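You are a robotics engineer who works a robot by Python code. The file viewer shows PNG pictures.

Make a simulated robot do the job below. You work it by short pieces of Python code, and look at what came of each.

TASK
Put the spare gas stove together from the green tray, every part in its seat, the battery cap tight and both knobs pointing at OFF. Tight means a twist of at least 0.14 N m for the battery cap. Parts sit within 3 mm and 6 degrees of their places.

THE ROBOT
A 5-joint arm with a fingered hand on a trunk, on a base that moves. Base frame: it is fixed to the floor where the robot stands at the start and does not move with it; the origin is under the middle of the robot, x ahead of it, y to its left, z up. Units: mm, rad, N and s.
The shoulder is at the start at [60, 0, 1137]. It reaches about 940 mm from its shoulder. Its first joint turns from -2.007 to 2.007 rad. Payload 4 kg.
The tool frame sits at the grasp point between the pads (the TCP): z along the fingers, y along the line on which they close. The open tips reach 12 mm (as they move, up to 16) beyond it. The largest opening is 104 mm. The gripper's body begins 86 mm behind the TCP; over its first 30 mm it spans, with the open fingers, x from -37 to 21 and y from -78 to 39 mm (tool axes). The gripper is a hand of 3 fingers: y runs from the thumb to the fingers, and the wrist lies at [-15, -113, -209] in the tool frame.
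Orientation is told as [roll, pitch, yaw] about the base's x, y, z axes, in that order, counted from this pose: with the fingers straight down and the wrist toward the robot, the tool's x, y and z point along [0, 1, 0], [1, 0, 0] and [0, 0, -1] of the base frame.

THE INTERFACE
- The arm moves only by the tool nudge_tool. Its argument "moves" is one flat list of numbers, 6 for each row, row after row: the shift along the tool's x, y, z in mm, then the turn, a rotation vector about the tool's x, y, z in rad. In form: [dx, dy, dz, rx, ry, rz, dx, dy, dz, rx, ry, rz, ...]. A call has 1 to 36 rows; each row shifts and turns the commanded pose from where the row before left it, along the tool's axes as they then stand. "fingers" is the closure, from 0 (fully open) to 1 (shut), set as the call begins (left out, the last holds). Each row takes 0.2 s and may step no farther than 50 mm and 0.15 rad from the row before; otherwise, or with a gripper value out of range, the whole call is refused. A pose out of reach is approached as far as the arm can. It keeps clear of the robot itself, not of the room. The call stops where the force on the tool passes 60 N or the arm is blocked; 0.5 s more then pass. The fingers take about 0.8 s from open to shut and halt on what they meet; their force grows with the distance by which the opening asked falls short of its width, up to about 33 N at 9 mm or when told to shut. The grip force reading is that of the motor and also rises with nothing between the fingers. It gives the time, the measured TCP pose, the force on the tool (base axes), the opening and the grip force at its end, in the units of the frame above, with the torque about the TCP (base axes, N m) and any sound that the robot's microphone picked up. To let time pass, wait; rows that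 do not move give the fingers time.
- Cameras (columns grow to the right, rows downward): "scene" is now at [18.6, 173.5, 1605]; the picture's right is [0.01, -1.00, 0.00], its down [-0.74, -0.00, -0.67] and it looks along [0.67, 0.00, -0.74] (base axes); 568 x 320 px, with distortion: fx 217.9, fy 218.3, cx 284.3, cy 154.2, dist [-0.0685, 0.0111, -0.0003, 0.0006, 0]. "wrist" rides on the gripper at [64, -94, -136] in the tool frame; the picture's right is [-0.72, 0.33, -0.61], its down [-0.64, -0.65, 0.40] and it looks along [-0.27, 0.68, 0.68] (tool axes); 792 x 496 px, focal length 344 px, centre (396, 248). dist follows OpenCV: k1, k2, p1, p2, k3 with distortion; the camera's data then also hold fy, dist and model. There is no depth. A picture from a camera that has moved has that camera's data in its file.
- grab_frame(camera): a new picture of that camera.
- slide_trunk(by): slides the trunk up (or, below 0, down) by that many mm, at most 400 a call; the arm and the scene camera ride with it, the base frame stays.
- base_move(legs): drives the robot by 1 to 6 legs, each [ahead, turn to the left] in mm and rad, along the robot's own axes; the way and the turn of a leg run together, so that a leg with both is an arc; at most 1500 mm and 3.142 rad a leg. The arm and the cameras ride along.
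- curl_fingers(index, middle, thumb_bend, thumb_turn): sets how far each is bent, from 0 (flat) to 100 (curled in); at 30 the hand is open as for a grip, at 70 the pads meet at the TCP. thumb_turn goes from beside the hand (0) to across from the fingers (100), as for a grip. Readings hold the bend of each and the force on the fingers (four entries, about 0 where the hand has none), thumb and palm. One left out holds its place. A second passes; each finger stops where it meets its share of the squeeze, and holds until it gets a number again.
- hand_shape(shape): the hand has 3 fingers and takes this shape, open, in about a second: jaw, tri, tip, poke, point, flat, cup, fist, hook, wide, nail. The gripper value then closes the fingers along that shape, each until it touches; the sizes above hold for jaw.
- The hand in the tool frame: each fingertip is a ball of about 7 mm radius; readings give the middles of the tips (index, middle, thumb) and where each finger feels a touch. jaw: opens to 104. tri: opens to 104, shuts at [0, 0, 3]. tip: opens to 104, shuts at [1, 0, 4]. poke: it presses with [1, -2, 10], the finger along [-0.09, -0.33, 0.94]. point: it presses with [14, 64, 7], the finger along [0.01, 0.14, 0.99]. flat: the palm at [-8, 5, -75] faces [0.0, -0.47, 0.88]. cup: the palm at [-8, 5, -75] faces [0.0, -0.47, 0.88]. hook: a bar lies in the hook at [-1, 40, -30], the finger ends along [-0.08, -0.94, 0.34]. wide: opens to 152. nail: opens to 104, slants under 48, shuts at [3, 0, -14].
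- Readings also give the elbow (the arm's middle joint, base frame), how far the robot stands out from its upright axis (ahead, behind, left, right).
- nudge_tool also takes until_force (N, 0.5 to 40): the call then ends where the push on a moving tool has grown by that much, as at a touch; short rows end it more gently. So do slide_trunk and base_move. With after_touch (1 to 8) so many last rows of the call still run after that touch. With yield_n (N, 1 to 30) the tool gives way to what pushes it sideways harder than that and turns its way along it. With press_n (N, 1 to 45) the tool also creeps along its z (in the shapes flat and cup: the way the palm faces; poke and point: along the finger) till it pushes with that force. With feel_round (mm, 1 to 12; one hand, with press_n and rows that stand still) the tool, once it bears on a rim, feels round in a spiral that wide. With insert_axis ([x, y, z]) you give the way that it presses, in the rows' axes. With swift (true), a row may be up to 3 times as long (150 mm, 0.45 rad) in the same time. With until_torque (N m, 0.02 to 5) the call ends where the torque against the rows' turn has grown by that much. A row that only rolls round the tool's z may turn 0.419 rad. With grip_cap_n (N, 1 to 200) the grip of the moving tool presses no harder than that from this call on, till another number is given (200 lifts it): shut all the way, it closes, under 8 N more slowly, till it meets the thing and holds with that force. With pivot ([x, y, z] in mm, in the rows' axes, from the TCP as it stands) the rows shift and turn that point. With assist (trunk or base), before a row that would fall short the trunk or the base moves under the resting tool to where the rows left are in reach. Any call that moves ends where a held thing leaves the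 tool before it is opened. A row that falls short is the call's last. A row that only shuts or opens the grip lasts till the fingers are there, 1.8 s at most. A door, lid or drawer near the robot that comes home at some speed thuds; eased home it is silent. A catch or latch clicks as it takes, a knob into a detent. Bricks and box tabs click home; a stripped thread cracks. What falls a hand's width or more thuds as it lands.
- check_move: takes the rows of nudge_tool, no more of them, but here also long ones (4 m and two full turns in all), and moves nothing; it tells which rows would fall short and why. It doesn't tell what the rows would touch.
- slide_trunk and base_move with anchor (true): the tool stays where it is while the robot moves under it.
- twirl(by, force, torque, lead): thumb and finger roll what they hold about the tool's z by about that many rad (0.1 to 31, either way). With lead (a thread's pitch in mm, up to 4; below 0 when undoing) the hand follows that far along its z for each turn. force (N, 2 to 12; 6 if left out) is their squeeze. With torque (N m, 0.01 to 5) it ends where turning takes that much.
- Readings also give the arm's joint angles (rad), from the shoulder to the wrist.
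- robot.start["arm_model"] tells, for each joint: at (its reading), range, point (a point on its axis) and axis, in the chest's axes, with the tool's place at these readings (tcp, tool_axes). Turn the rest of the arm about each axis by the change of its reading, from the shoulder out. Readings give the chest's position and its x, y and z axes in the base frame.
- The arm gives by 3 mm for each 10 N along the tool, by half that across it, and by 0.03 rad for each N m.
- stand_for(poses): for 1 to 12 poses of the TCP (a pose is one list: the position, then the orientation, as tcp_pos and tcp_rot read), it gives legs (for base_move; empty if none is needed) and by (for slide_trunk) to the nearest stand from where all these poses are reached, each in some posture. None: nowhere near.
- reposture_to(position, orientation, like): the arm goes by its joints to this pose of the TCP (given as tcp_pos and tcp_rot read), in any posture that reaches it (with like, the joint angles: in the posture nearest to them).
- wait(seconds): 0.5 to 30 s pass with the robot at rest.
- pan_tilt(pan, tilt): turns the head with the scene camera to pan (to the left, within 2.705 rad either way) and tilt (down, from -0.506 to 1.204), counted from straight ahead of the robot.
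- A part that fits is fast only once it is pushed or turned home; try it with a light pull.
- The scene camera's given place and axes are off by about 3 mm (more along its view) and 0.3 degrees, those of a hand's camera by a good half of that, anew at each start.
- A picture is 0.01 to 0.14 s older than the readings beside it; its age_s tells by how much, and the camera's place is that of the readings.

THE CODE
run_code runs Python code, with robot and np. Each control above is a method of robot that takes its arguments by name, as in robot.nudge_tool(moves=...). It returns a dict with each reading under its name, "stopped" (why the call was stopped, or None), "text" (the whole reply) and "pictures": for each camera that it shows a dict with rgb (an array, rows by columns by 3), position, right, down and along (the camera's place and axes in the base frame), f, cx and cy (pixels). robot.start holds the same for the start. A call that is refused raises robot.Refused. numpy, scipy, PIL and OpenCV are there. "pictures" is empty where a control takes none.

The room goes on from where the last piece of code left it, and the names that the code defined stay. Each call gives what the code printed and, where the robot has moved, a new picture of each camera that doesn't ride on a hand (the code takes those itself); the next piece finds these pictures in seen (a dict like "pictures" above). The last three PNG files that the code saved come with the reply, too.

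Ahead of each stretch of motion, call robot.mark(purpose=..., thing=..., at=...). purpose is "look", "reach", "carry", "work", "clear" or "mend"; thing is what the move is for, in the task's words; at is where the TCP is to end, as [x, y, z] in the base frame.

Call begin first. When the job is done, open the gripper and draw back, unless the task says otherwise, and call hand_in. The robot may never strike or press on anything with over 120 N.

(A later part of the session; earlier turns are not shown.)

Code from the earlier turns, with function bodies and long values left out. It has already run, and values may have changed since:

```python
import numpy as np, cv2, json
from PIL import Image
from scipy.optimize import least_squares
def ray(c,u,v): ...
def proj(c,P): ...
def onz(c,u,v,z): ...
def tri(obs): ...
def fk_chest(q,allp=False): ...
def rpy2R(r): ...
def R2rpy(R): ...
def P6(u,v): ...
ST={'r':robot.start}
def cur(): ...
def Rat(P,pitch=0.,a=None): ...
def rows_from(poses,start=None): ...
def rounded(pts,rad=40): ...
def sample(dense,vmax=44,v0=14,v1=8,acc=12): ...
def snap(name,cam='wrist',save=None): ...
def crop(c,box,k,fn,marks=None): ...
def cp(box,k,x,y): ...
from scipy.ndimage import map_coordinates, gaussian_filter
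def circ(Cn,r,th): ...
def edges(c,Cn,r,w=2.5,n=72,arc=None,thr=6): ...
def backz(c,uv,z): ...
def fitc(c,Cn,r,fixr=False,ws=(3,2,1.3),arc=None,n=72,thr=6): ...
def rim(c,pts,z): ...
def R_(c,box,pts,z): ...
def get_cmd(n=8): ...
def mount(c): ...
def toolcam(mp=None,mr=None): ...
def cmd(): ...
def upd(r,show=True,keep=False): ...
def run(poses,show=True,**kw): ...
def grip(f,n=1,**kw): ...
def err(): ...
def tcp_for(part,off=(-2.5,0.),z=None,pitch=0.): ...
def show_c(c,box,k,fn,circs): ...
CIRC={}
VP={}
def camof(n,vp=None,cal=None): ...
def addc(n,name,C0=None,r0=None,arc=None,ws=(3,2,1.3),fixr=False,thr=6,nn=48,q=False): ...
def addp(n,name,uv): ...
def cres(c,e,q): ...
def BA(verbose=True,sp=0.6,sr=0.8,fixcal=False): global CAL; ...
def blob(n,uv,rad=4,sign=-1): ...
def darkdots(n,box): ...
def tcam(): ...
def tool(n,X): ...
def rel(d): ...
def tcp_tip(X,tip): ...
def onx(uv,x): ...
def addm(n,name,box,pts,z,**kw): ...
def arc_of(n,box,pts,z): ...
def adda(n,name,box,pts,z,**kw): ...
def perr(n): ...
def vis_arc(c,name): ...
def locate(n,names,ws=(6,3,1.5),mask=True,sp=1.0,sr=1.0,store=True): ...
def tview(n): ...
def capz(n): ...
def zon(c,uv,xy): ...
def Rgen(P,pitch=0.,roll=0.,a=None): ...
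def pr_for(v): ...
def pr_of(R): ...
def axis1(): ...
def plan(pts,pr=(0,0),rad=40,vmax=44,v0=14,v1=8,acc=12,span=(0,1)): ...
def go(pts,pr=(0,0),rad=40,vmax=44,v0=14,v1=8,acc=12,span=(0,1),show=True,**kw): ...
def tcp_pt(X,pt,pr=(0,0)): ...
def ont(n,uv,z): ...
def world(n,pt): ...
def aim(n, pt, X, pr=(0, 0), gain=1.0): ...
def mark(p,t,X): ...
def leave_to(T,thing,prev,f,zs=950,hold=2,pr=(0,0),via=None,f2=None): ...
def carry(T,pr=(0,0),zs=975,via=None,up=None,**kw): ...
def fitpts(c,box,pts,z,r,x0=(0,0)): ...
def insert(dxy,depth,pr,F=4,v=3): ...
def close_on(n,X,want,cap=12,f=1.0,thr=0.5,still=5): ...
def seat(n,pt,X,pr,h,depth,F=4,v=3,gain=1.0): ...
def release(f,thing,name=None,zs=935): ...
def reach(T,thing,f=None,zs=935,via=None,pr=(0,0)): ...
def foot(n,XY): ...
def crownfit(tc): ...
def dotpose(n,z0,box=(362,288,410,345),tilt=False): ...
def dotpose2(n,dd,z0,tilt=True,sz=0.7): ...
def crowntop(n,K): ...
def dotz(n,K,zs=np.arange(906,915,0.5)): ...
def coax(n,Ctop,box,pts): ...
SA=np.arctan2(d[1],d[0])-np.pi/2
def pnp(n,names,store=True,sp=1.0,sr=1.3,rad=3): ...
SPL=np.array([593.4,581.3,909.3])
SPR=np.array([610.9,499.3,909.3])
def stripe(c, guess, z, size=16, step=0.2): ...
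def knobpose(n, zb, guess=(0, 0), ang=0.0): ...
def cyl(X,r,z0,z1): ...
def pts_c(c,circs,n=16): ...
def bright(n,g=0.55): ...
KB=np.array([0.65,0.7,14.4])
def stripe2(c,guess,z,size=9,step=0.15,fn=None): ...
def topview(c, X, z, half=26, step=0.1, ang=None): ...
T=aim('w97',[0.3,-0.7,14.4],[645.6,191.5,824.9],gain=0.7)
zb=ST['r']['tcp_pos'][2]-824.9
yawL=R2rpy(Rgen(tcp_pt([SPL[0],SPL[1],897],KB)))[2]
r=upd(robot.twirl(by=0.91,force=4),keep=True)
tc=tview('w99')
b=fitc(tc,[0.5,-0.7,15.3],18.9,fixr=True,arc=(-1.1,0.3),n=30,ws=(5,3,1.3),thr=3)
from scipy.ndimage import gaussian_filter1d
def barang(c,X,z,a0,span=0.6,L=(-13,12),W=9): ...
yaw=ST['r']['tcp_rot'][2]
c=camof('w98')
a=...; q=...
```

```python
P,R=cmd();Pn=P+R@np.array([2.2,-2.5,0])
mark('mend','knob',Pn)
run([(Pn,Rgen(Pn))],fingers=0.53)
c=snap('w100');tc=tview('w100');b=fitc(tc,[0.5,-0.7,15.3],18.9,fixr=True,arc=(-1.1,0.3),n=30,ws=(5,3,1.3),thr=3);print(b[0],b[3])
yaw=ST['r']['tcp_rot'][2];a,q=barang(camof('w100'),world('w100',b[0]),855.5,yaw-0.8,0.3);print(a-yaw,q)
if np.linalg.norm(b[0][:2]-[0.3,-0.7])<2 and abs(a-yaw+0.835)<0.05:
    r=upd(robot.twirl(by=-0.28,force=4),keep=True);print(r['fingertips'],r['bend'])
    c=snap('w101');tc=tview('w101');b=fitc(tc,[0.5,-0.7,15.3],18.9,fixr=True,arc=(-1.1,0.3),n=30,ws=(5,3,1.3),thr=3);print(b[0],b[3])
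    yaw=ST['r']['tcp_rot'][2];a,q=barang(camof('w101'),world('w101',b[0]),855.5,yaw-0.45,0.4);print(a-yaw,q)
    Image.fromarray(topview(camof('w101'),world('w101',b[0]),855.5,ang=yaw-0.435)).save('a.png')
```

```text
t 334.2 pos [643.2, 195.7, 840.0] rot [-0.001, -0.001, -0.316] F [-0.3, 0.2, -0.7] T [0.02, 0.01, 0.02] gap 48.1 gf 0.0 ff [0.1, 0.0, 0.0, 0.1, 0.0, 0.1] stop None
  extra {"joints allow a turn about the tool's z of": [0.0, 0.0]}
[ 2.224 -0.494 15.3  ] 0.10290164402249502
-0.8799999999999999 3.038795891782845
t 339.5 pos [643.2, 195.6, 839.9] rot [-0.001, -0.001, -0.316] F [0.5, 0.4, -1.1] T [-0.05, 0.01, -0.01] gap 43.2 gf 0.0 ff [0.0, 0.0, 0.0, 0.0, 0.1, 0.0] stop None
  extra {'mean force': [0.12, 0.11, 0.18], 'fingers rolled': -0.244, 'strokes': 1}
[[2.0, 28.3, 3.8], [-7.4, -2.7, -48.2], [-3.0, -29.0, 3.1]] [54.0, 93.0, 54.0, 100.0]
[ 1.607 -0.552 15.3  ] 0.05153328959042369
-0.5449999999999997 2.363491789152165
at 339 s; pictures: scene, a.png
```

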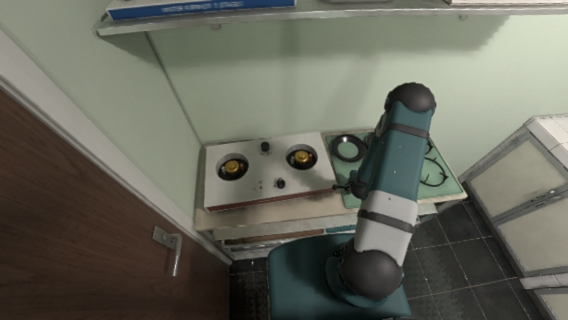

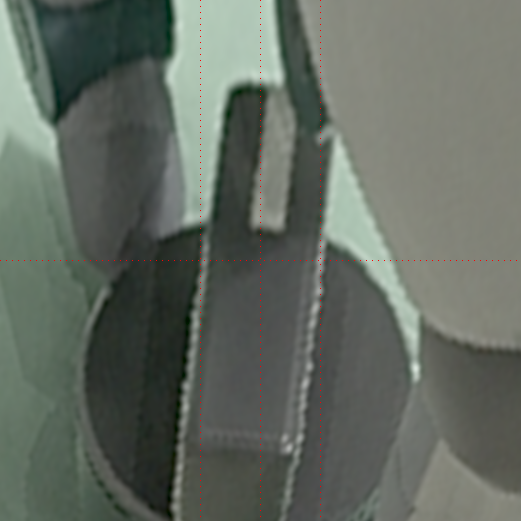

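```python
def kn(n,a0,zb=15.1):
    c=snap(n);tc=tview(n);b=fitc(tc,[0.5,-0.3,zb],18.9,fixr=True,arc=(-1.1,0.3),n=30,ws=(5,3,1.3),thr=3)
    yaw=ST['r']['tcp_rot'][2];a,q=barang(camof(n),world(n,b[0]),world(n,b[0])[2]+30.6,yaw+a0,0.3);print(n,b[0],round(b[3],2),'angle',a-yaw,q)
    Image.fromarray(topview(camof(n),world(n,b[0]),world(n,b[0])[2]+30.6,ang=yaw-0.435)).save('a.png');return b[0],a-yaw
r=upd(robot.twirl(by=-0.1,force=4),keep=True);print(r['fingertips'],r['bend'])
b,a=kn('w102',-0.45)
```

```text
t 344.5 pos [643.2, 195.6, 839.9] rot [-0.001, -0.001, -0.316] F [0.4, 0.5, 0.3] T [-0.01, 0.02, 0.0] gap 44.4 gf 0.1 ff [0.0, 0.0, 0.1, 0.0, 0.0, 0.0] stop None
  extra {'mean force': [-0.1, -0.03, 0.12], 'fingers rolled': -0.105, 'strokes': 1}
[[1.2, 29.0, 4.3], [-8.2, -3.5, -47.3], [-2.0, -29.3, 2.4]] [53.0, 93.0, 53.0, 100.0]
w102 [ 1.87  -0.103 15.1  ] 0.11 angle -0.4549999999999997 3.1758627192058686
at 344 s; pictures: scene, a.png
```

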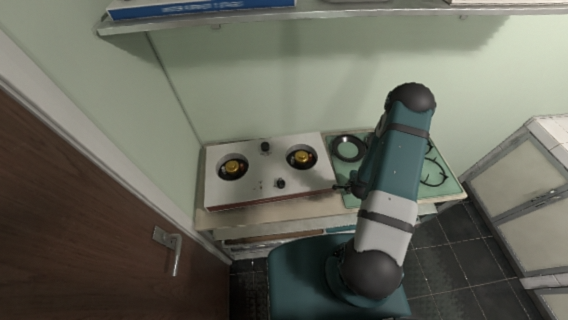

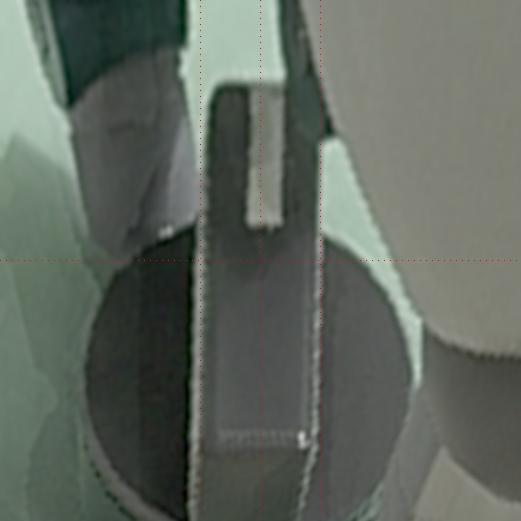

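```python
P,R=cmd();Pn=P+R@np.array([1.5,0.,0.5])
mark('reach','knob',Pn)
run([(Pn,Rgen(Pn))],fingers=0.55)
b,a=kn('w103',-0.45,ST['r']['tcp_pos'][2]-824.9)
if abs(b[0]-0.3)<1.0 and abs(a+0.44)<0.05:
    grip(1.0,grip_cap_n=16);zb=ST['r']['tcp_pos'][2]-824.9
    b,a=kn('w104',-0.45,zb)
```

```text
t 345.0 pos [643.1, 195.9, 840.2] rot [-0.001, 0.0, -0.308] F [0.8, -0.6, 0.0] T [0.03, 0.0, 0.0] gap 45.8 gf 0.1 ff [0.0, 0.1, 0.1, 0.0, 0.0, 0.0] stop None
  extra {"joints allow a turn about the tool's z of": [0.0, 0.0]}
w103 [-0.785  0.349 15.3  ] 0.09 angle -0.4699999999999998 2.8493177761830424
at 345 s; pictures: scene, a.png
```

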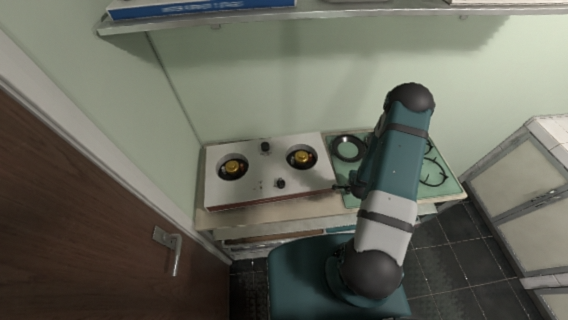

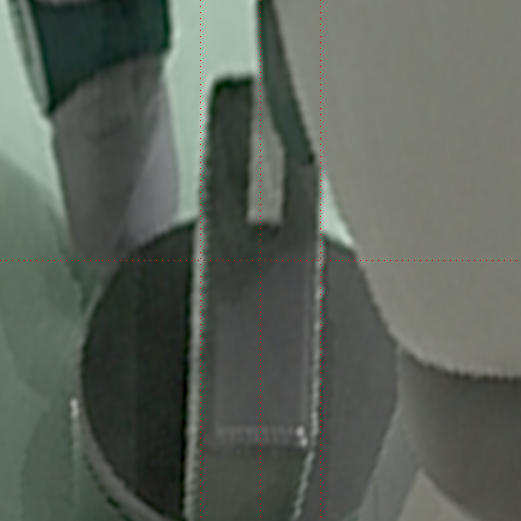

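```python
grip(1.0,grip_cap_n=16);zb=ST['r']['tcp_pos'][2]-824.9
b,a=kn('w104',-0.45,zb)
```

```text
t 346.5 pos [643.2, 195.9, 840.2] rot [0.001, 0.0, -0.308] F [0.0, -0.4, -0.2] T [-0.01, -0.04, 0.0] gap 33.3 gf 8.3 ff [13.4, 0.0, 0.1, 0.0, 13.5, 0.0] stop None
  extra {'mean force': [-0.01, -0.12, -0.06], 'touch': [[0.7, 17.7, 4.1], None, [-1.1, -20.1, 2.1]], "joints allow a turn about the tool's z of": [0.0, 0.0]}
  tips [[1.0, 22.3, 3.3], [-8.1, -3.4, -52.6], [-0.7, -24.0, 2.8]]
w104 [-0.729 -0.426 15.3  ] 0.11 angle -0.40499999999999964 3.505206617741872
at 347 s; pictures: scene, a.png
```

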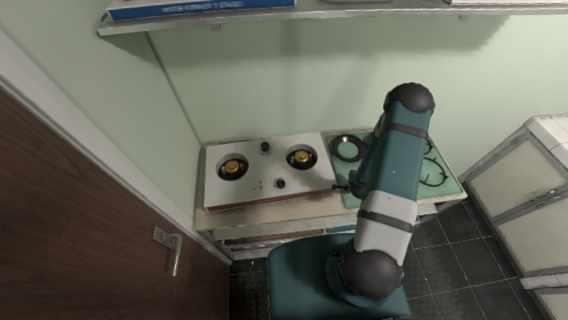

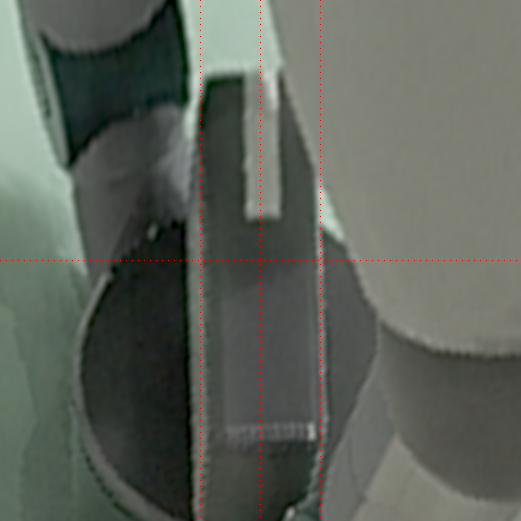

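```python
KB=np.array([-0.6,-0.2,15.3])
T=tcp_pt([SPL[0],SPL[1],914],KB);print(T)
mark('carry','knob',tcp_pt([SPL[0],SPL[1],897],KB))
P=cmd()[0]
go([[P[0],P[1],965],[T[0],T[1],965],T],rad=[45,24],vmax=48,v0=8,v1=4)
c=snap('w105',save='b.png');c=locate('w105',['wellL','wellR','floorL','floorR'])
tc=tview('w105');b=fitc(tc,KB,18.9,fixr=True,arc=(-1.1,0.3),n=30,ws=(3,1.3),thr=3);print(b[0],b[3])
X=world('w105',b[0]);print('knob bottom',X,'spindle',SPL)
print(barang(c,X,X[2]+30.6,SA,0.3),SA)
Image.fromarray(topview(c,X,X[2]+30.6)).save('a.png')
```

```text
[593.195 581.898 929.3  ]
t 350.0 pos [592.6, 580.0, 931.0] rot [0.002, 0.001, 0.648] F [-0.8, 0.1, -0.5] T [0.0, 0.05, -0.04] gap 35.4 gf 7.8 ff [5.9, 0.0, 0.1, 0.1, 6.0, 0.0] stop None
  extra {'touch': [[1.0, 17.7, 3.2], None, [-0.7, -17.9, 2.6]], "joints allow a turn about the tool's z of": [0.0, 0.0]}
w105 corr [ 0.721  0.396 -0.992 -1.315  0.514 -0.309] wellL:90/90 wellR:31/34 floorL:52/67 floorR:28/42 | true-cmd [ 0.126 -1.502  0.708]
[-1.08   0.123 15.3  ] 0.05489074950401118
knob bottom [594.032 579.604 914.706] spindle [593.4 581.3 909.3]
(np.float64(0.23298411723234552), np.float64(6.468702155974258)) 0.21298411723234523
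at 350 s; pictures: scene, b.png, a.png
```

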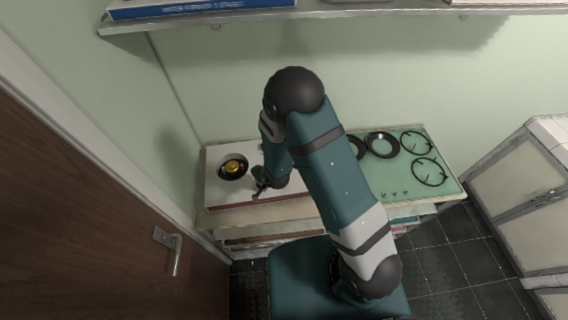

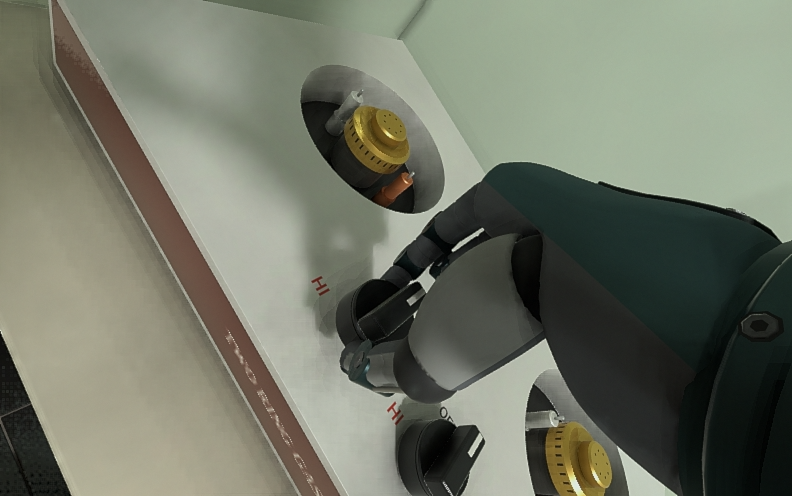

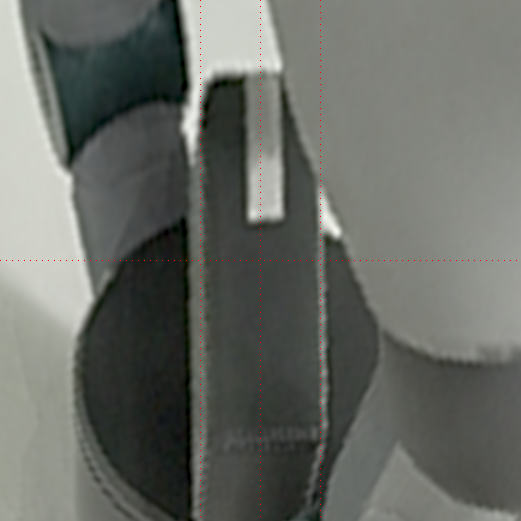

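```python
P=rel([-0.65,1.6,-2.5])
r=run([(P,Rgen(P))]*2,fingers=1.0,grip_cap_n=22);print(r['fingertips'])
c=snap('w106');c=locate('w106',['wellL','wellR','floorL','floorR'])
tc=tview('w106');b=fitc(tc,KB,18.9,fixr=True,arc=(-1.1,0.3),n=30,ws=(3,1.3),thr=3);print(b[0],b[3])
X=world('w106',b[0]);print('knob bottom',X,'spindle',SPL)
print(barang(c,X,X[2]+30.6,SA,0.3),SA)
Image.fromarray(topview(c,X,X[2]+30.6)).save('a.png')
```

```text
t 350.6 pos [593.3, 583.0, 927.9] rot [0.001, 0.001, 0.654] F [-0.3, 0.2, 0.6] T [0.03, -0.01, 0.03] gap 32.5 gf 9.8 ff [8.0, 0.0, 0.1, 0.0, 8.0, 0.0] stop None
  extra {'touch': [[-0.7, 17.6, 3.5], None, [-1.2, -18.4, 2.2]], "joints allow a turn about the tool's z of": [0.0, 0.0]}
[[0.1, 22.3, 4.5], [-7.6, -1.5, -58.6], [0.3, -24.9, 2.6]]
w106 corr [ 0.033 -0.366 -0.759 -2.747 -0.159  0.113] wellL:87/87 wellR:30/31 floorL:46/57 floorR:26/41 | true-cmd [ 0.787 -0.865  0.341]
[-1.317 -0.131 15.3  ] 0.053728371991798696
knob bottom [594.011 581.47  911.843] spindle [593.4 581.3 909.3]
(np.float64(0.22798411723234552), np.float64(5.480830914846183)) 0.21298411723234523
at 351 s; pictures: scene, a.png
```

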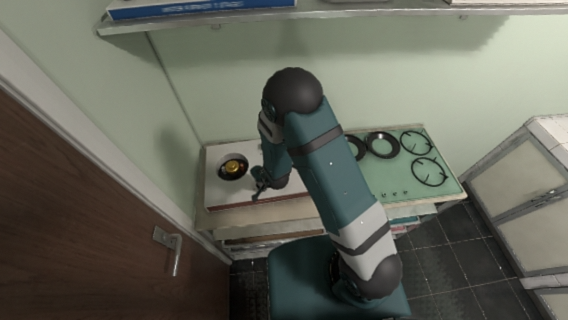

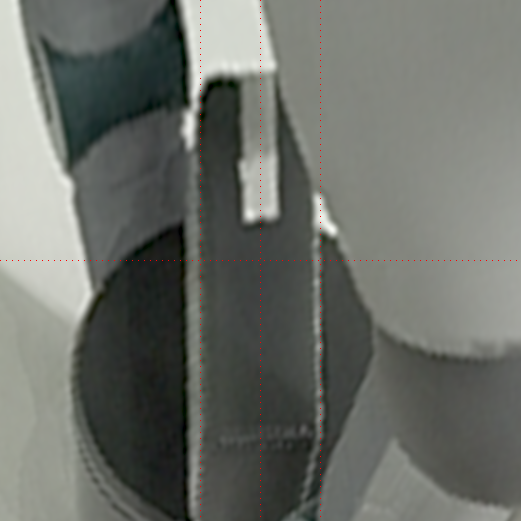

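```python
mark('work','knob',tcp_pt([SPL[0],SPL[1],897],KB))
P=rel([-0.5,-0.1,0])
r=go([P+[0,0,-1.5],P+[0,0,-17]],rad=1,vmax=2,v0=1.5,v1=2,acc=1,until_force=15);print(r['fingertips'])
c=snap('w107');c=locate('w107',['wellL','wellR','floorL','floorR'])
tc=tview('w107');b=fitc(tc,KB,18.9,fixr=True,arc=(-1.1,0.3),n=30,ws=(3,1.3),thr=3);print(b[0],b[3])
X=world('w107',b[0]);print('knob bottom',X,'spindle',SPL)
print(barang(c,SPL,928,SA,0.3),SA)
Image.fromarray(topview(c,SPL,928)).save('a.png');crop(bright('w107'),(290,240,450,400),5,'b.png');
```

```text
t 352.9 pos [592.7, 582.9, 910.6] rot [0.001, 0.001, 0.654] F [2.5, -1.0, 2.8] T [-0.02, 0.0, 0.02] gap 33.6 gf 17.5 ff [11.5, 0.1, 0.1, 0.1, 9.9, 0.1] stop None
  extra {'touch': [[0.0, 18.4, 3.8], None, [-2.0, -18.5, 1.8]], "joints allow a turn about the tool's z of": [0.0, 0.0]}
[[0.1, 22.3, 4.5], [-7.6, -1.5, -58.6], [-0.6, -23.6, 1.8]]
w107 corr [ 0.115  0.269 -0.935 -0.733 -0.09   0.107] wellL:85/85 wellR:19/21 floorL:58/74 floorR:23/31 | true-cmd None
[-2.311  0.42  15.3  ] 0.044959717071153094
knob bottom [594.535 581.582 894.363] spindle [593.4 581.3 909.3]
(np.float64(0.27298411723234556), np.float64(4.907934505091078)) 0.21298411723234523
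at 353 s; pictures: scene, a.png, b.png
```

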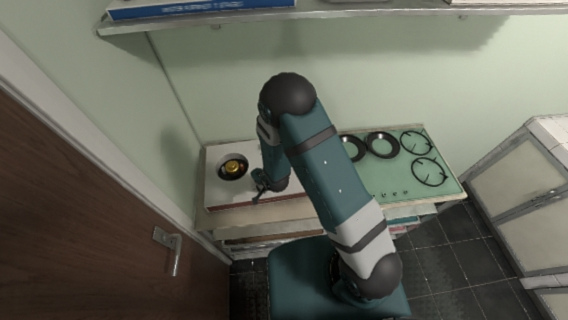

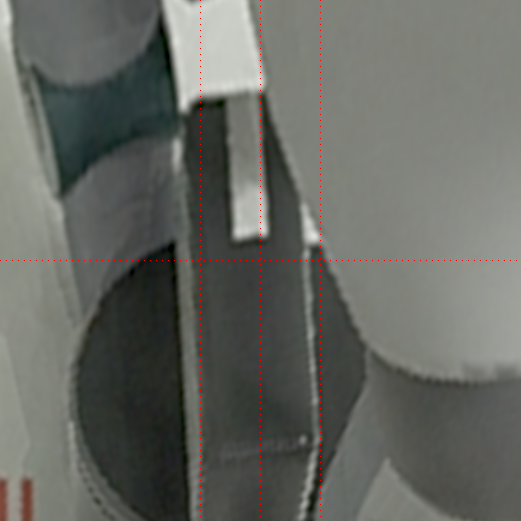

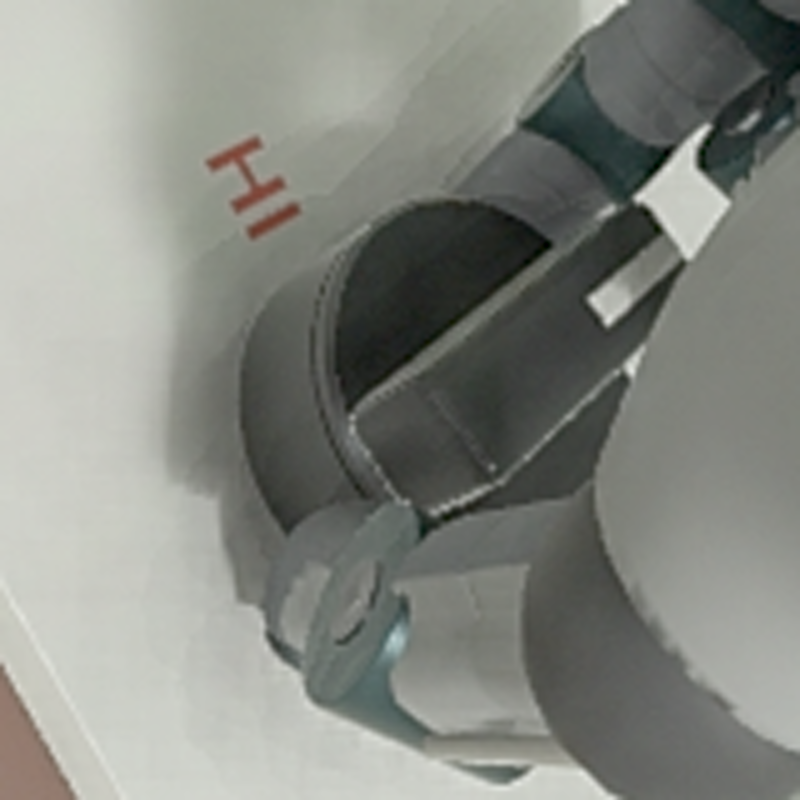

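```python
for n in('w94','w95','w96'): print(n,barang(camof(n),SPR,927 if n!='w94' else 938,SA,0.3)[0]-SA)
for n in('w105','w106','w107'): print(n,'R',barang(camof(n),SPR,927,SA,0.3)[0]-SA)
ims=[topview(camof(n),SPR,926,half=24) for n in('w95','w96','w105','w107')]
Image.fromarray(np.vstack([np.hstack(ims[:2]),np.hstack(ims[2:])])).save('a.png')
print(ST['r']['text'])
crop(bright('w105'),(380,395,510,496),7,'b.png',pts_c(camof('w105'),cyl(SPR,18.9,895.3,911.3),36));
```

```text
w94 -0.01999999999999974
w95 0.06000000000000033
w96 0.010000000000000286
w105 R -0.014999999999999736
w106 R 2.7755575615628914e-16
w107 R 2.7755575615628914e-16
time: 352.9
tcp_pos: [592.7, 582.9, 910.6]
tcp_rot: [0.001, 0.001, 0.654]
contact_force: [2.5, -1.0, 2.8]
wrist_torque: [-0.02, 0.0, 0.02]
finger_gap: 33.6
grasp_force: 17.5
shape: tip
bend: [58.0, 100.0, 56.0, 100.0]
finger forces: [11.5, 0.1, 0.1, 0.1, 9.9, 0.1]
fingertips: [[0.1, 22.3, 4.5], [-7.6, -1.5, -58.6], [-0.6, -23.6, 1.8]]
touch: [[0.0, 18.4, 3.8], -, [-2.0, -18.5, 1.8]]
joint angles: [-0.513, 0.819, 0.0, 2.283, 0.0, -0.604, 0.0]
elbow: [470.3, 471.0, 1470.4]
joints allow a turn about the tool's z of: [0.0, 0.0]
trunk travel left (down, up): [-780.0, 210.0]
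robot x, y, heading: [193.8, 299.5, 0.143]
stands out: [482.0, 286.0, 326.0, 326.0]
chest position: [194.5, 296.3, 1267.5]
chest axes: [[0.99, 0.1412, -0.0001], [-0.1412, 0.99, 0.0], [0.0001, 0.0, 1.0]]
head pan, tilt: [-0.099, 0.949]
at 353 s; pictures: a.png, b.png
```

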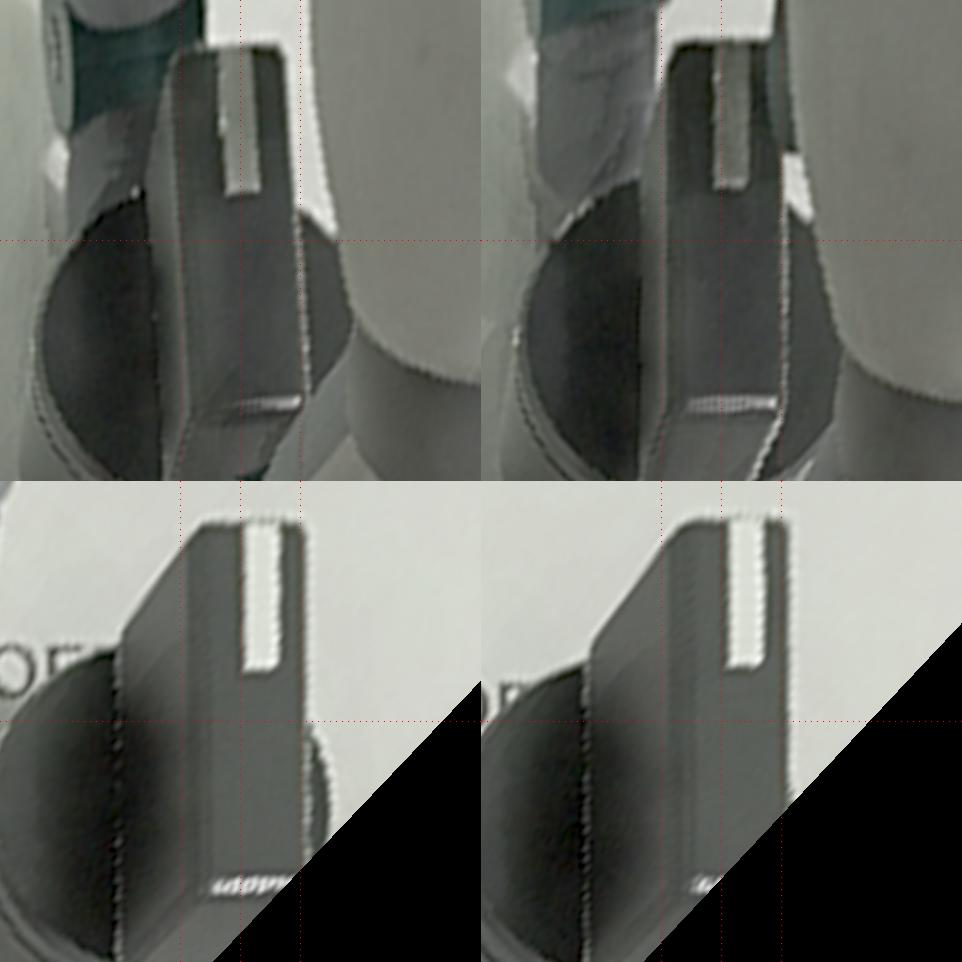

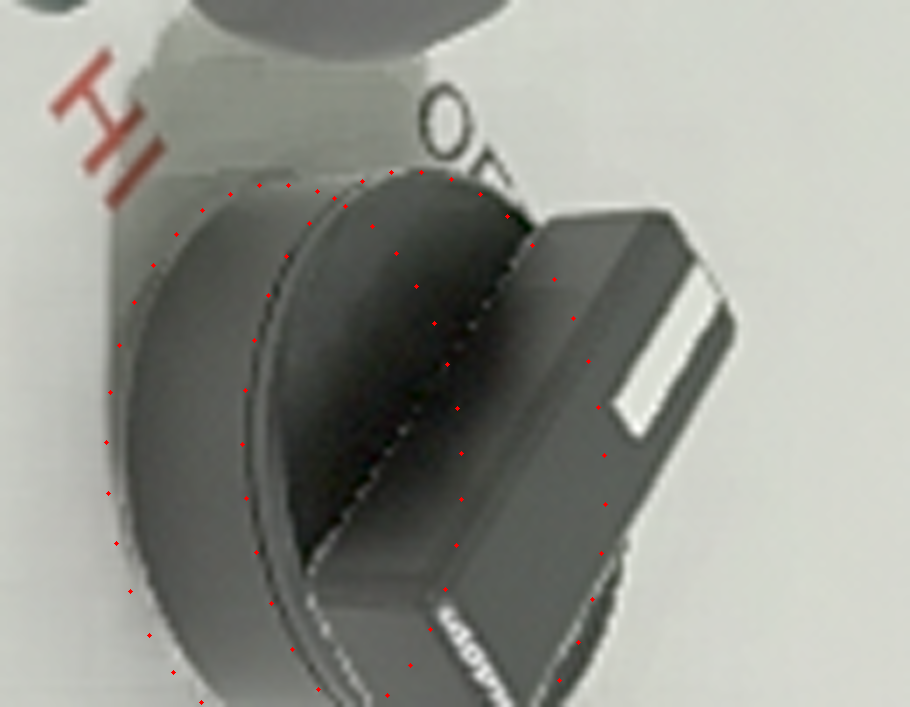

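```python
P=rel([0.6,-0.8,0])
r=go([P+[0,0,-0.5],P+[0,0,-3.5]],rad=0.3,vmax=1,v0=1,v1=1,acc=1,until_force=9);print(r['fingertips'],r['text'][-200:])
c=snap('w108');c=locate('w108',['wellL','wellR','floorL','floorR'])
print(barang(c,SPL,928,SA,0.3),SA)
Image.fromarray(topview(c,SPL,928)).save('a.png');crop(bright('w108'),(290,240,450,400),5,'b.png');
```

```text
t 354.7 pos [593.8, 582.1, 910.8] rot [-0.002, -0.004, 0.654] F [-0.2, 0.0, 3.8] T [0.01, -0.03, 0.01] gap 30.8 gf 22.0 ff [19.6, 0.0, 0.1, 0.1, 19.2, 0.1] stop stopped in row 5: the force on the tool changed by as much as was asked; the commanded pose now lies on the row's line, as far along as the tool got
  extra {'touch': [[-0.2, 17.9, 3.7], None, [-0.4, -19.5, 1.5]], "joints allow a turn about the tool's z of": [0.0, 0.0], 'heard': 'snap', 'stopped in row 5': "the force on the tool changed by as much as was asked; the commanded pose now lies on the row's line, as far along as the tool got"}
[[-0.6, 22.3, 4.6], [-7.6, -1.5, -58.6], [0.4, -24.1, 1.0]] , 1.0]]
head pan, tilt: [-0.099, 0.949]
heard: snap
stopped in row 5: the force on the tool changed by as much as was asked; the commanded pose now lies on the row's line, as far along as the tool got
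w108 corr [-0.299  1.083 -0.865 -0.473  0.353  0.023] wellL:85/85 wellR:20/20 floorL:56/72 floorR:22/29 | true-cmd None
(np.float64(0.25798411723234554), np.float64(4.9866213791460545)) 0.21298411723234523
at 355 s; pictures: scene, a.png, b.png
```

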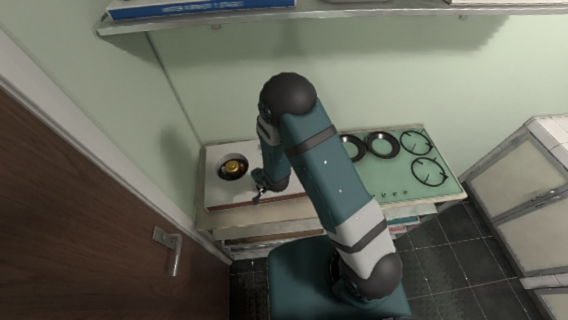

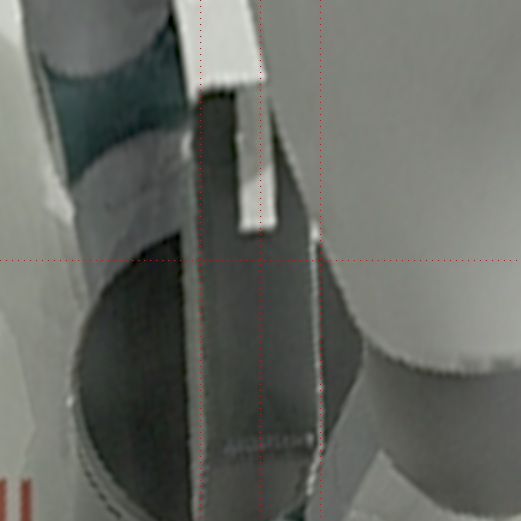

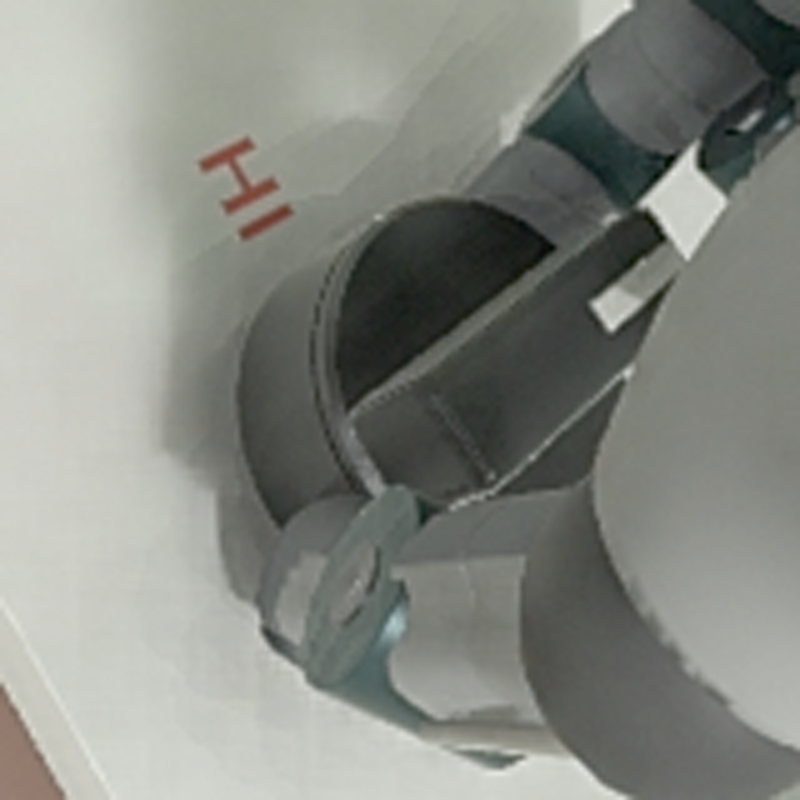

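```python
release(0.5,'knob','w109');print(ST['r']['tcp_pos'],ST['r']['contact_force'],ST['r']['fingertips'])
c=locate('w109',['wellL','wellR','floorL','floorR'])
print(barang(c,SPL,928,SA,0.3)[0]-SA,barang(c,SPR,928,SA,0.3)[0]-SA)
Image.fromarray(np.hstack([topview(c,SPL,928),topview(c,SPR,928)])).save('a.png')
for n in ['w2','w15','w24','w61','w66','w71','w81','w87','w97','w98']:
    cc=camof(n);print(n,cc['position'].round(0),proj(cc,[[863.5,170,840],[894.7,-13.9,840]]).round(0).tolist(), n in VP)
crop(bright('w98'),(290,0,560,200),4,'b.png');
```

```text
[592.4, 582.8, 909.0] [0.0, -0.1, -0.3] [[0.3, 33.0, 4.4], [-6.8, -3.4, -48.1], [0.5, -34.6, 2.4]]
w109 corr [ 1.087  0.181  0.06  -0.281  0.659 -0.413] wellL:86/86 wellR:20/21 floorL:61/76 floorR:22/30 | true-cmd [ 0.713  1.157 -0.414]
0.06500000000000034 2.7755575615628914e-16
w2 [ 579.  270. 1188.] [[305.0, 202.0], [414.0, 239.0]] True
w15 [ 599.  219. 1030.] [[292.0, 81.0], [445.0, 151.0]] True
w24 [ 558.  196. 1052.] [[218.0, 30.0], [388.0, 99.0]] True
w61 [690. 110. 993.] [[0.0, -6.0], [366.0, 119.0]] True
w66 [668. 220. 973.] [[339.0, 101.0], [511.0, 190.0]] True
w71 [725.  39. 974.] [[-767.0, -228.0], [264.0, 80.0]] True
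w81 [ 646.   88. 1034.] [[-94.0, -28.0], [287.0, 82.0]] True
w87 [668.  44. 974.] [[-625.0, -356.0], [245.0, -1.0]] False
w97 [ 574.  280. 1014.] [[399.0, 123.0], [513.0, 192.0]] False
w98 [574. 279. 975.] [[426.0, 94.0], [541.0, 175.0]] False
at 356 s; pictures: scene, a.png, b.png
```

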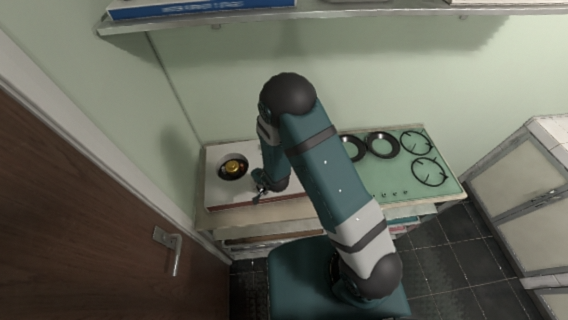

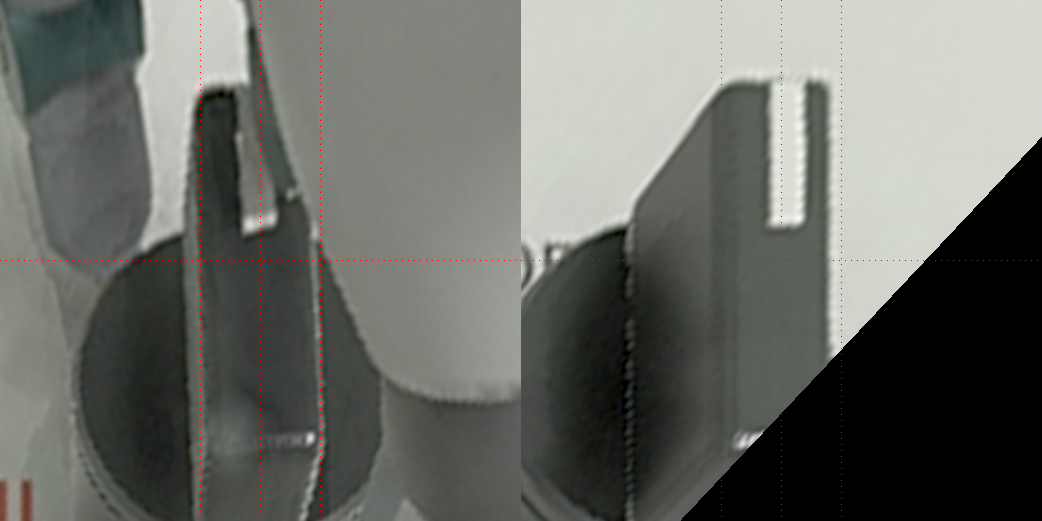

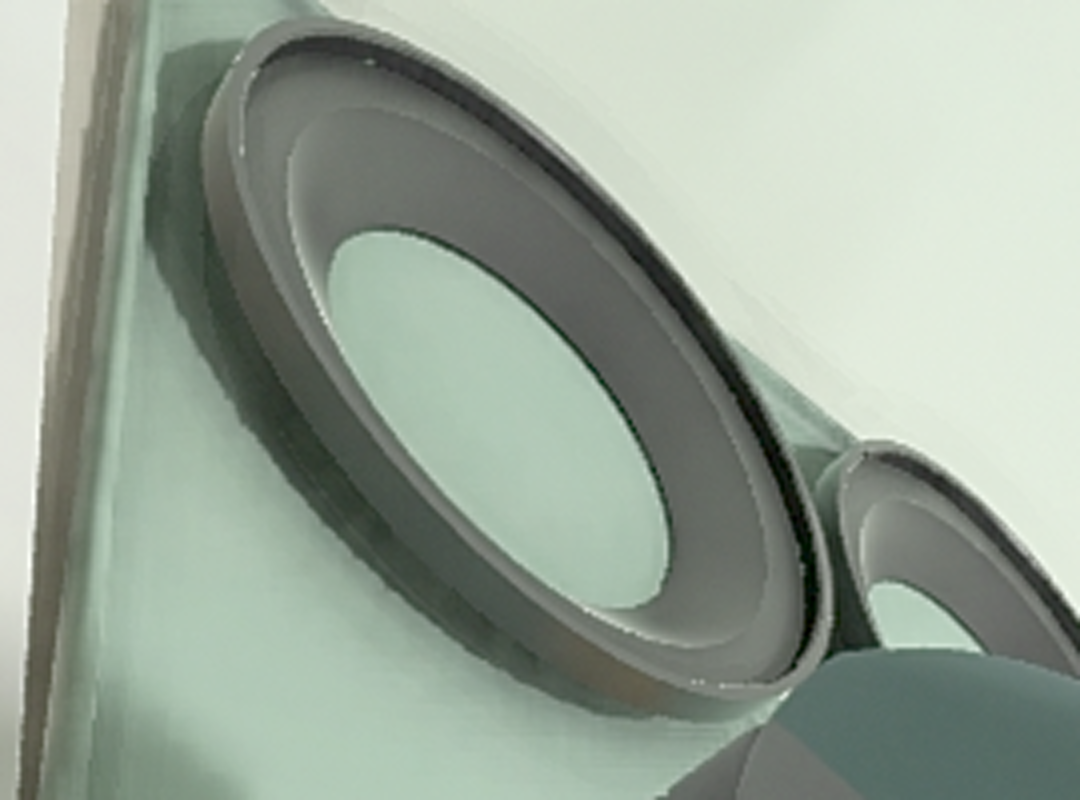

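```python
print(CIRC['drip1h'],CIRC['drip2h'])
def gam(c,g=0.55):
    c=dict(c);c['rgb']=(255*(c['rgb']/255.)**g).astype(np.uint8);return c
crop(gam(camof('w71')),(80,0,420,200),4,'a.png');crop(gam(camof('w15')),(170,0,530,230),3,'b.png');crop(gam(camof('w61')),(210,10,510,220),4,'c.png');
```

```text
[864.686 169.991 826.001  51.588] [895.062 -14.132 826.006  51.617]
at 356 s; pictures: a.png, b.png, c.png
```

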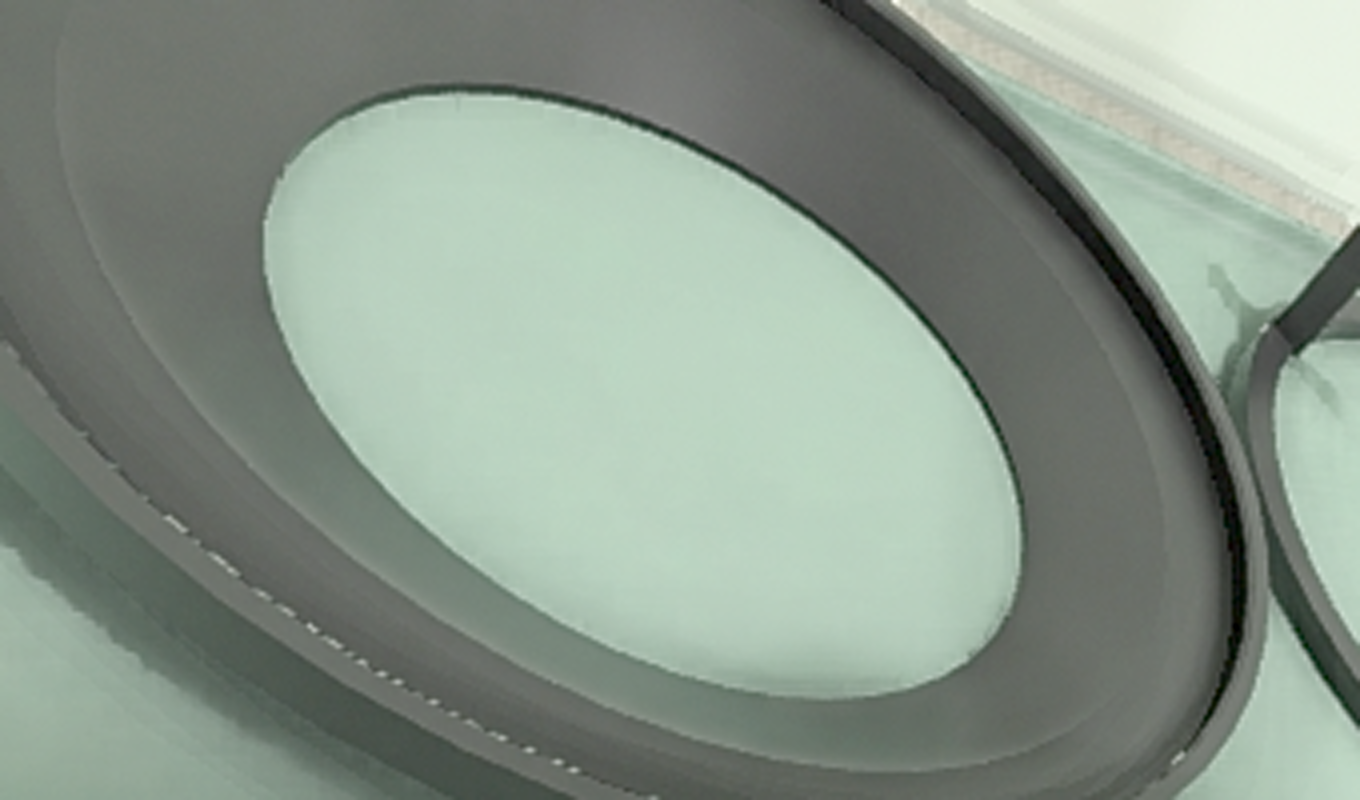

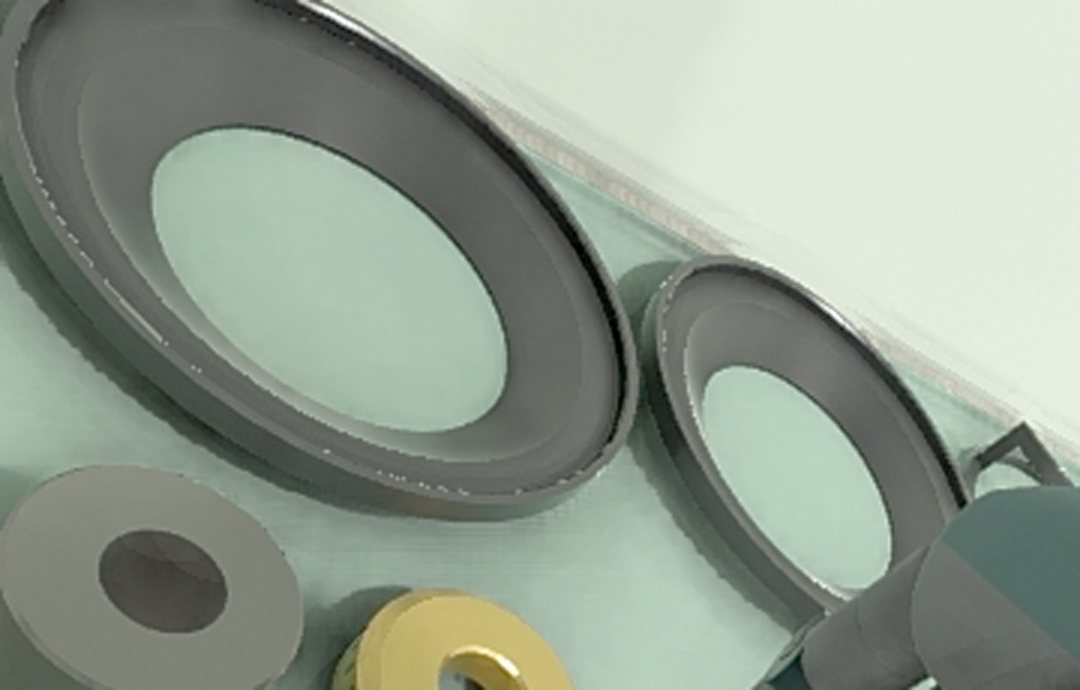

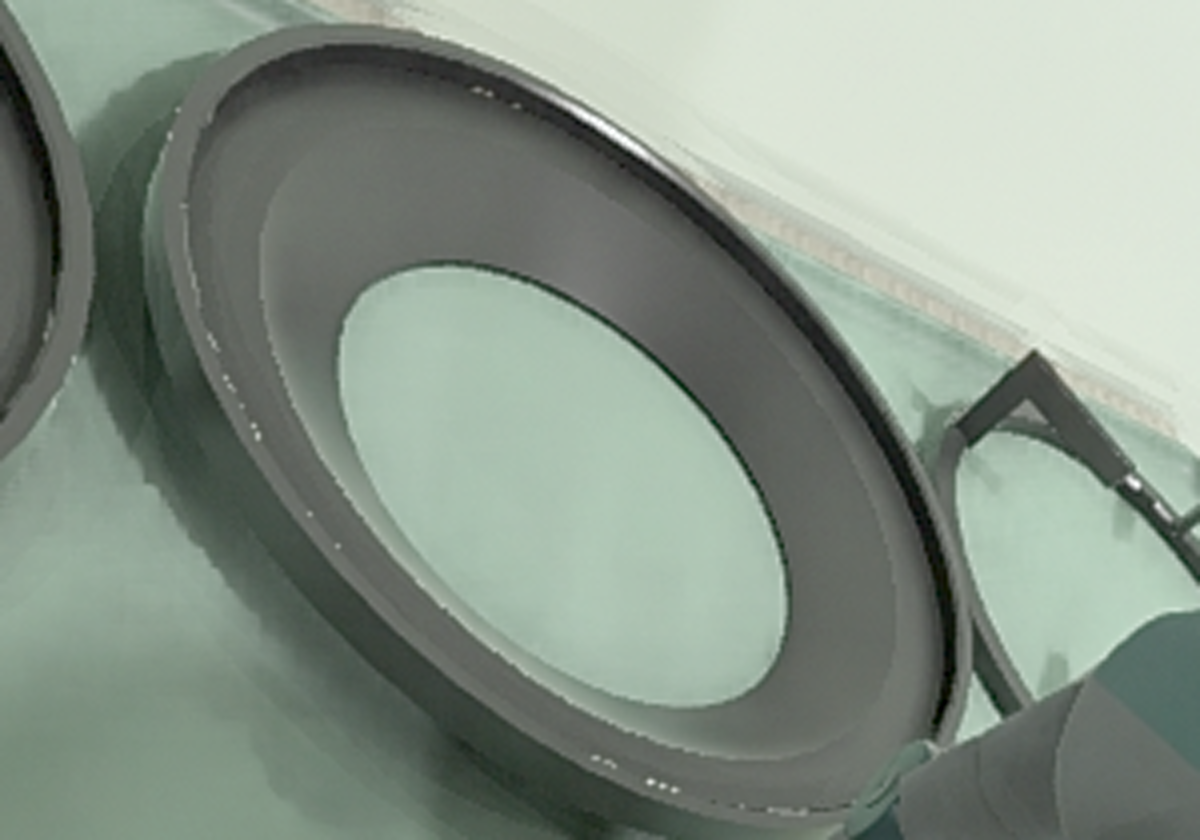

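```python
D={}
B61=((210,10),4);B71=((80,0),4);B98=((290,0),4);B15=((170,0),3)
obs=[ # view, box, which drip, feature, points
('w61',B61,2,'lo',[(250,45),(350,23),(450,42),(600,110),(750,225),(870,375),(945,520),(972,640),(955,735),(172,140),(166,220),(190,340),(270,490),(400,635),(550,750),(700,810)]),
('w61',B61,2,'li',[(250,75),(350,43),(450,58),(700,200),(870,390),(935,530),(954,640),(184,205),(213,343),(257,432),(311,514),(338,546),(605,760),(660,783),(790,812)]),
('w61',B61,2,'lb',[(143,240),(155,330),(205,450),(290,580),(400,695),(520,785),(620,835)]),
('w61',B61,2,'fi',[(262,240),(270,320),(320,450),(445,605),(550,690),(650,742),(740,759),(850,725),(896,600),(860,450),(740,280),(300,160)]),
('w61',B61,2,'ht',[(338,370),(360,480),(440,590),(560,672),(680,707),(760,685),(790,600),(755,470),(640,330),(450,260),(370,283)]),
('w71',B71,2,'lo',[(900,8),(1000,95),(1120,240),(1220,400),(1267,560),(1255,690),(1200,780),(50,440),(200,570),(400,700),(580,795)]),
('w71',B71,2,'li',[(10,350),(82,436),(175,522),(225,568),(318,630),(385,678),(455,715),(530,752),(570,768),(1180,757),(1246,600),(1225,460),(1120,265),(1000,118)]),
('w71',B71,2,'lb',[(20,487),(140,600),(300,715),(450,797)]),
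('w71',B71,2,'fi',[(57,80),(70,200),(150,360),(300,530),(500,665),(700,745),(900,772),(1050,742),(1166,560),(1140,420),(1050,270)]),
('w71',B71,2,'ht',[(264,240),(290,370),(400,515),(600,650),(820,698),(950,672),(1024,550),(990,400),(850,240),(650,118),(460,82),(330,120)]),
('w98',B98,1,'lo',[(250,42),(320,18),(420,50),(560,150),(700,300),(800,470),(834,600),(815,670),(226,130),(245,240),(320,385),(450,545),(600,660),(720,702)]),
('w98',B98,1,'lb',[(203,150),(222,270),(300,430),(420,580),(560,680),(680,720)]),
('w98',B98,1,'fi',[(289,180),(305,260),(340,110),(450,145),(600,270),(730,460),(766,570),(700,645),(620,615)]),
('w98',B98,1,'ht',[(328,290),(350,240),(400,227),(500,275),(600,380),(672,530),(655,595)]),
]
FN=['lo','li','lb','fi','ht']
def dres(x,detail=False):
    out=[]
    vps={'w61':x[14:17],'w71':x[17:20],'w98':x[20:23]}
    for n,B,k,f,pts in obs:
        c=camof(n);c['position']=c['position']+vps[n];i=FN.index(f);C=x[0:2] if k==1 else x[2:4]
        r,z=x[4+2*i],x[5+2*i]
        if f=='li': z=x[5]
        if f=='lb': r=x[4]
        e=np.array([cp(*B,*p) for p in pts]);rr=cres(c,e,np.r_[C,z,r]);out.append(rr/0.4)
        if detail: print(n,f,np.round(rr,1))
    return np.concatenate(out+[x[14:20]/0.3,x[20:23]/1.0,[x[7]-x[5],x[8]-x[4]]])
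x0=np.r_[864.7,170,895,-14.1, 91,845, 88,845, 91,836, 74,838, 51.6,826.5, np.zeros(9)]
o=least_squares(dres,x0,loss='soft_l1');print(o.x.round(1));dres(o.x,True);
```

```text
[865.6 167.8 895.8 -14.7  88.6 845.   85.4 845.   88.6 835.6  71.7 839.3  52.8 826.3   0.1   0.1  -0.1  -0.1  -0.1   0.2  -0.    0.   -1.1]
w61 lo [ 0.5 -0.8 -0.8 -1.6 -2.2 -0.9 -0.5 -0.4  0.4  0.4  0.6 -0.7 -1.  -0.3 -0.6  1. ]
w61 li [ 1.6  0.6  0.4  0.  -0.4  0.8  1.6 -0.2 -0.3 -0.2 -0.4 -0.1  0.1  0.4  0.1]
w61 lb [-0.1  0.2  0.8  0.2 -0.5 -1.5 -2.2]
w61 fi [ 0.1  1.1  0.4  0.5 -0.1 -0.6  0.2  1.4  0.  -3.1 -4.8 -0.2]
w61 ht [ 0.  -2.3 -2.2 -0.1  0.3 -0.1  0.8 -0.9 -2.5  0.1 -0.2]
w71 lo [-1.7 -1.8  0.1 -0.2 -0.2 -0.4 -0.6  1.7  2.6  3.1  0.7]
w71 li [ 0.2 -0.3  0.1 -0.8  0.3 -0.9 -0.5 -0.6 -0.4  1.4  1.7  1.5  1.7  0.2]
w71 lb [0.  0.3 0.5 0.3]
w71 fi [ 1.1 -0.3 -1.5 -3.1 -2.4 -1.3 -0.   0.1  0.3 -0.7 -0.5]
w71 ht [ 0.9 -1.2 -1.6 -1.4  0.8  0.7  1.3 -0.8 -0.5 -1.2 -0.3  1. ]
w98 lo [-0.1 -0.7 -0.6 -0.4 -1.  -1.  -1.1 -0.1  0.2 -1.8 -2.3 -2.6 -1.5  0.1]
w98 lb [ 0.9  0.1 -1.4 -2.6 -0.7  1.5]
w98 fi [ 1.   1.9 -0.1  1.6  2.3  2.   0.   1.5  3.9]
w98 ht [ 0.4  1.  -0.2 -0.3  0.4  0.1  0.9]
at 356 s; pictures: none, as the robot has not moved
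```

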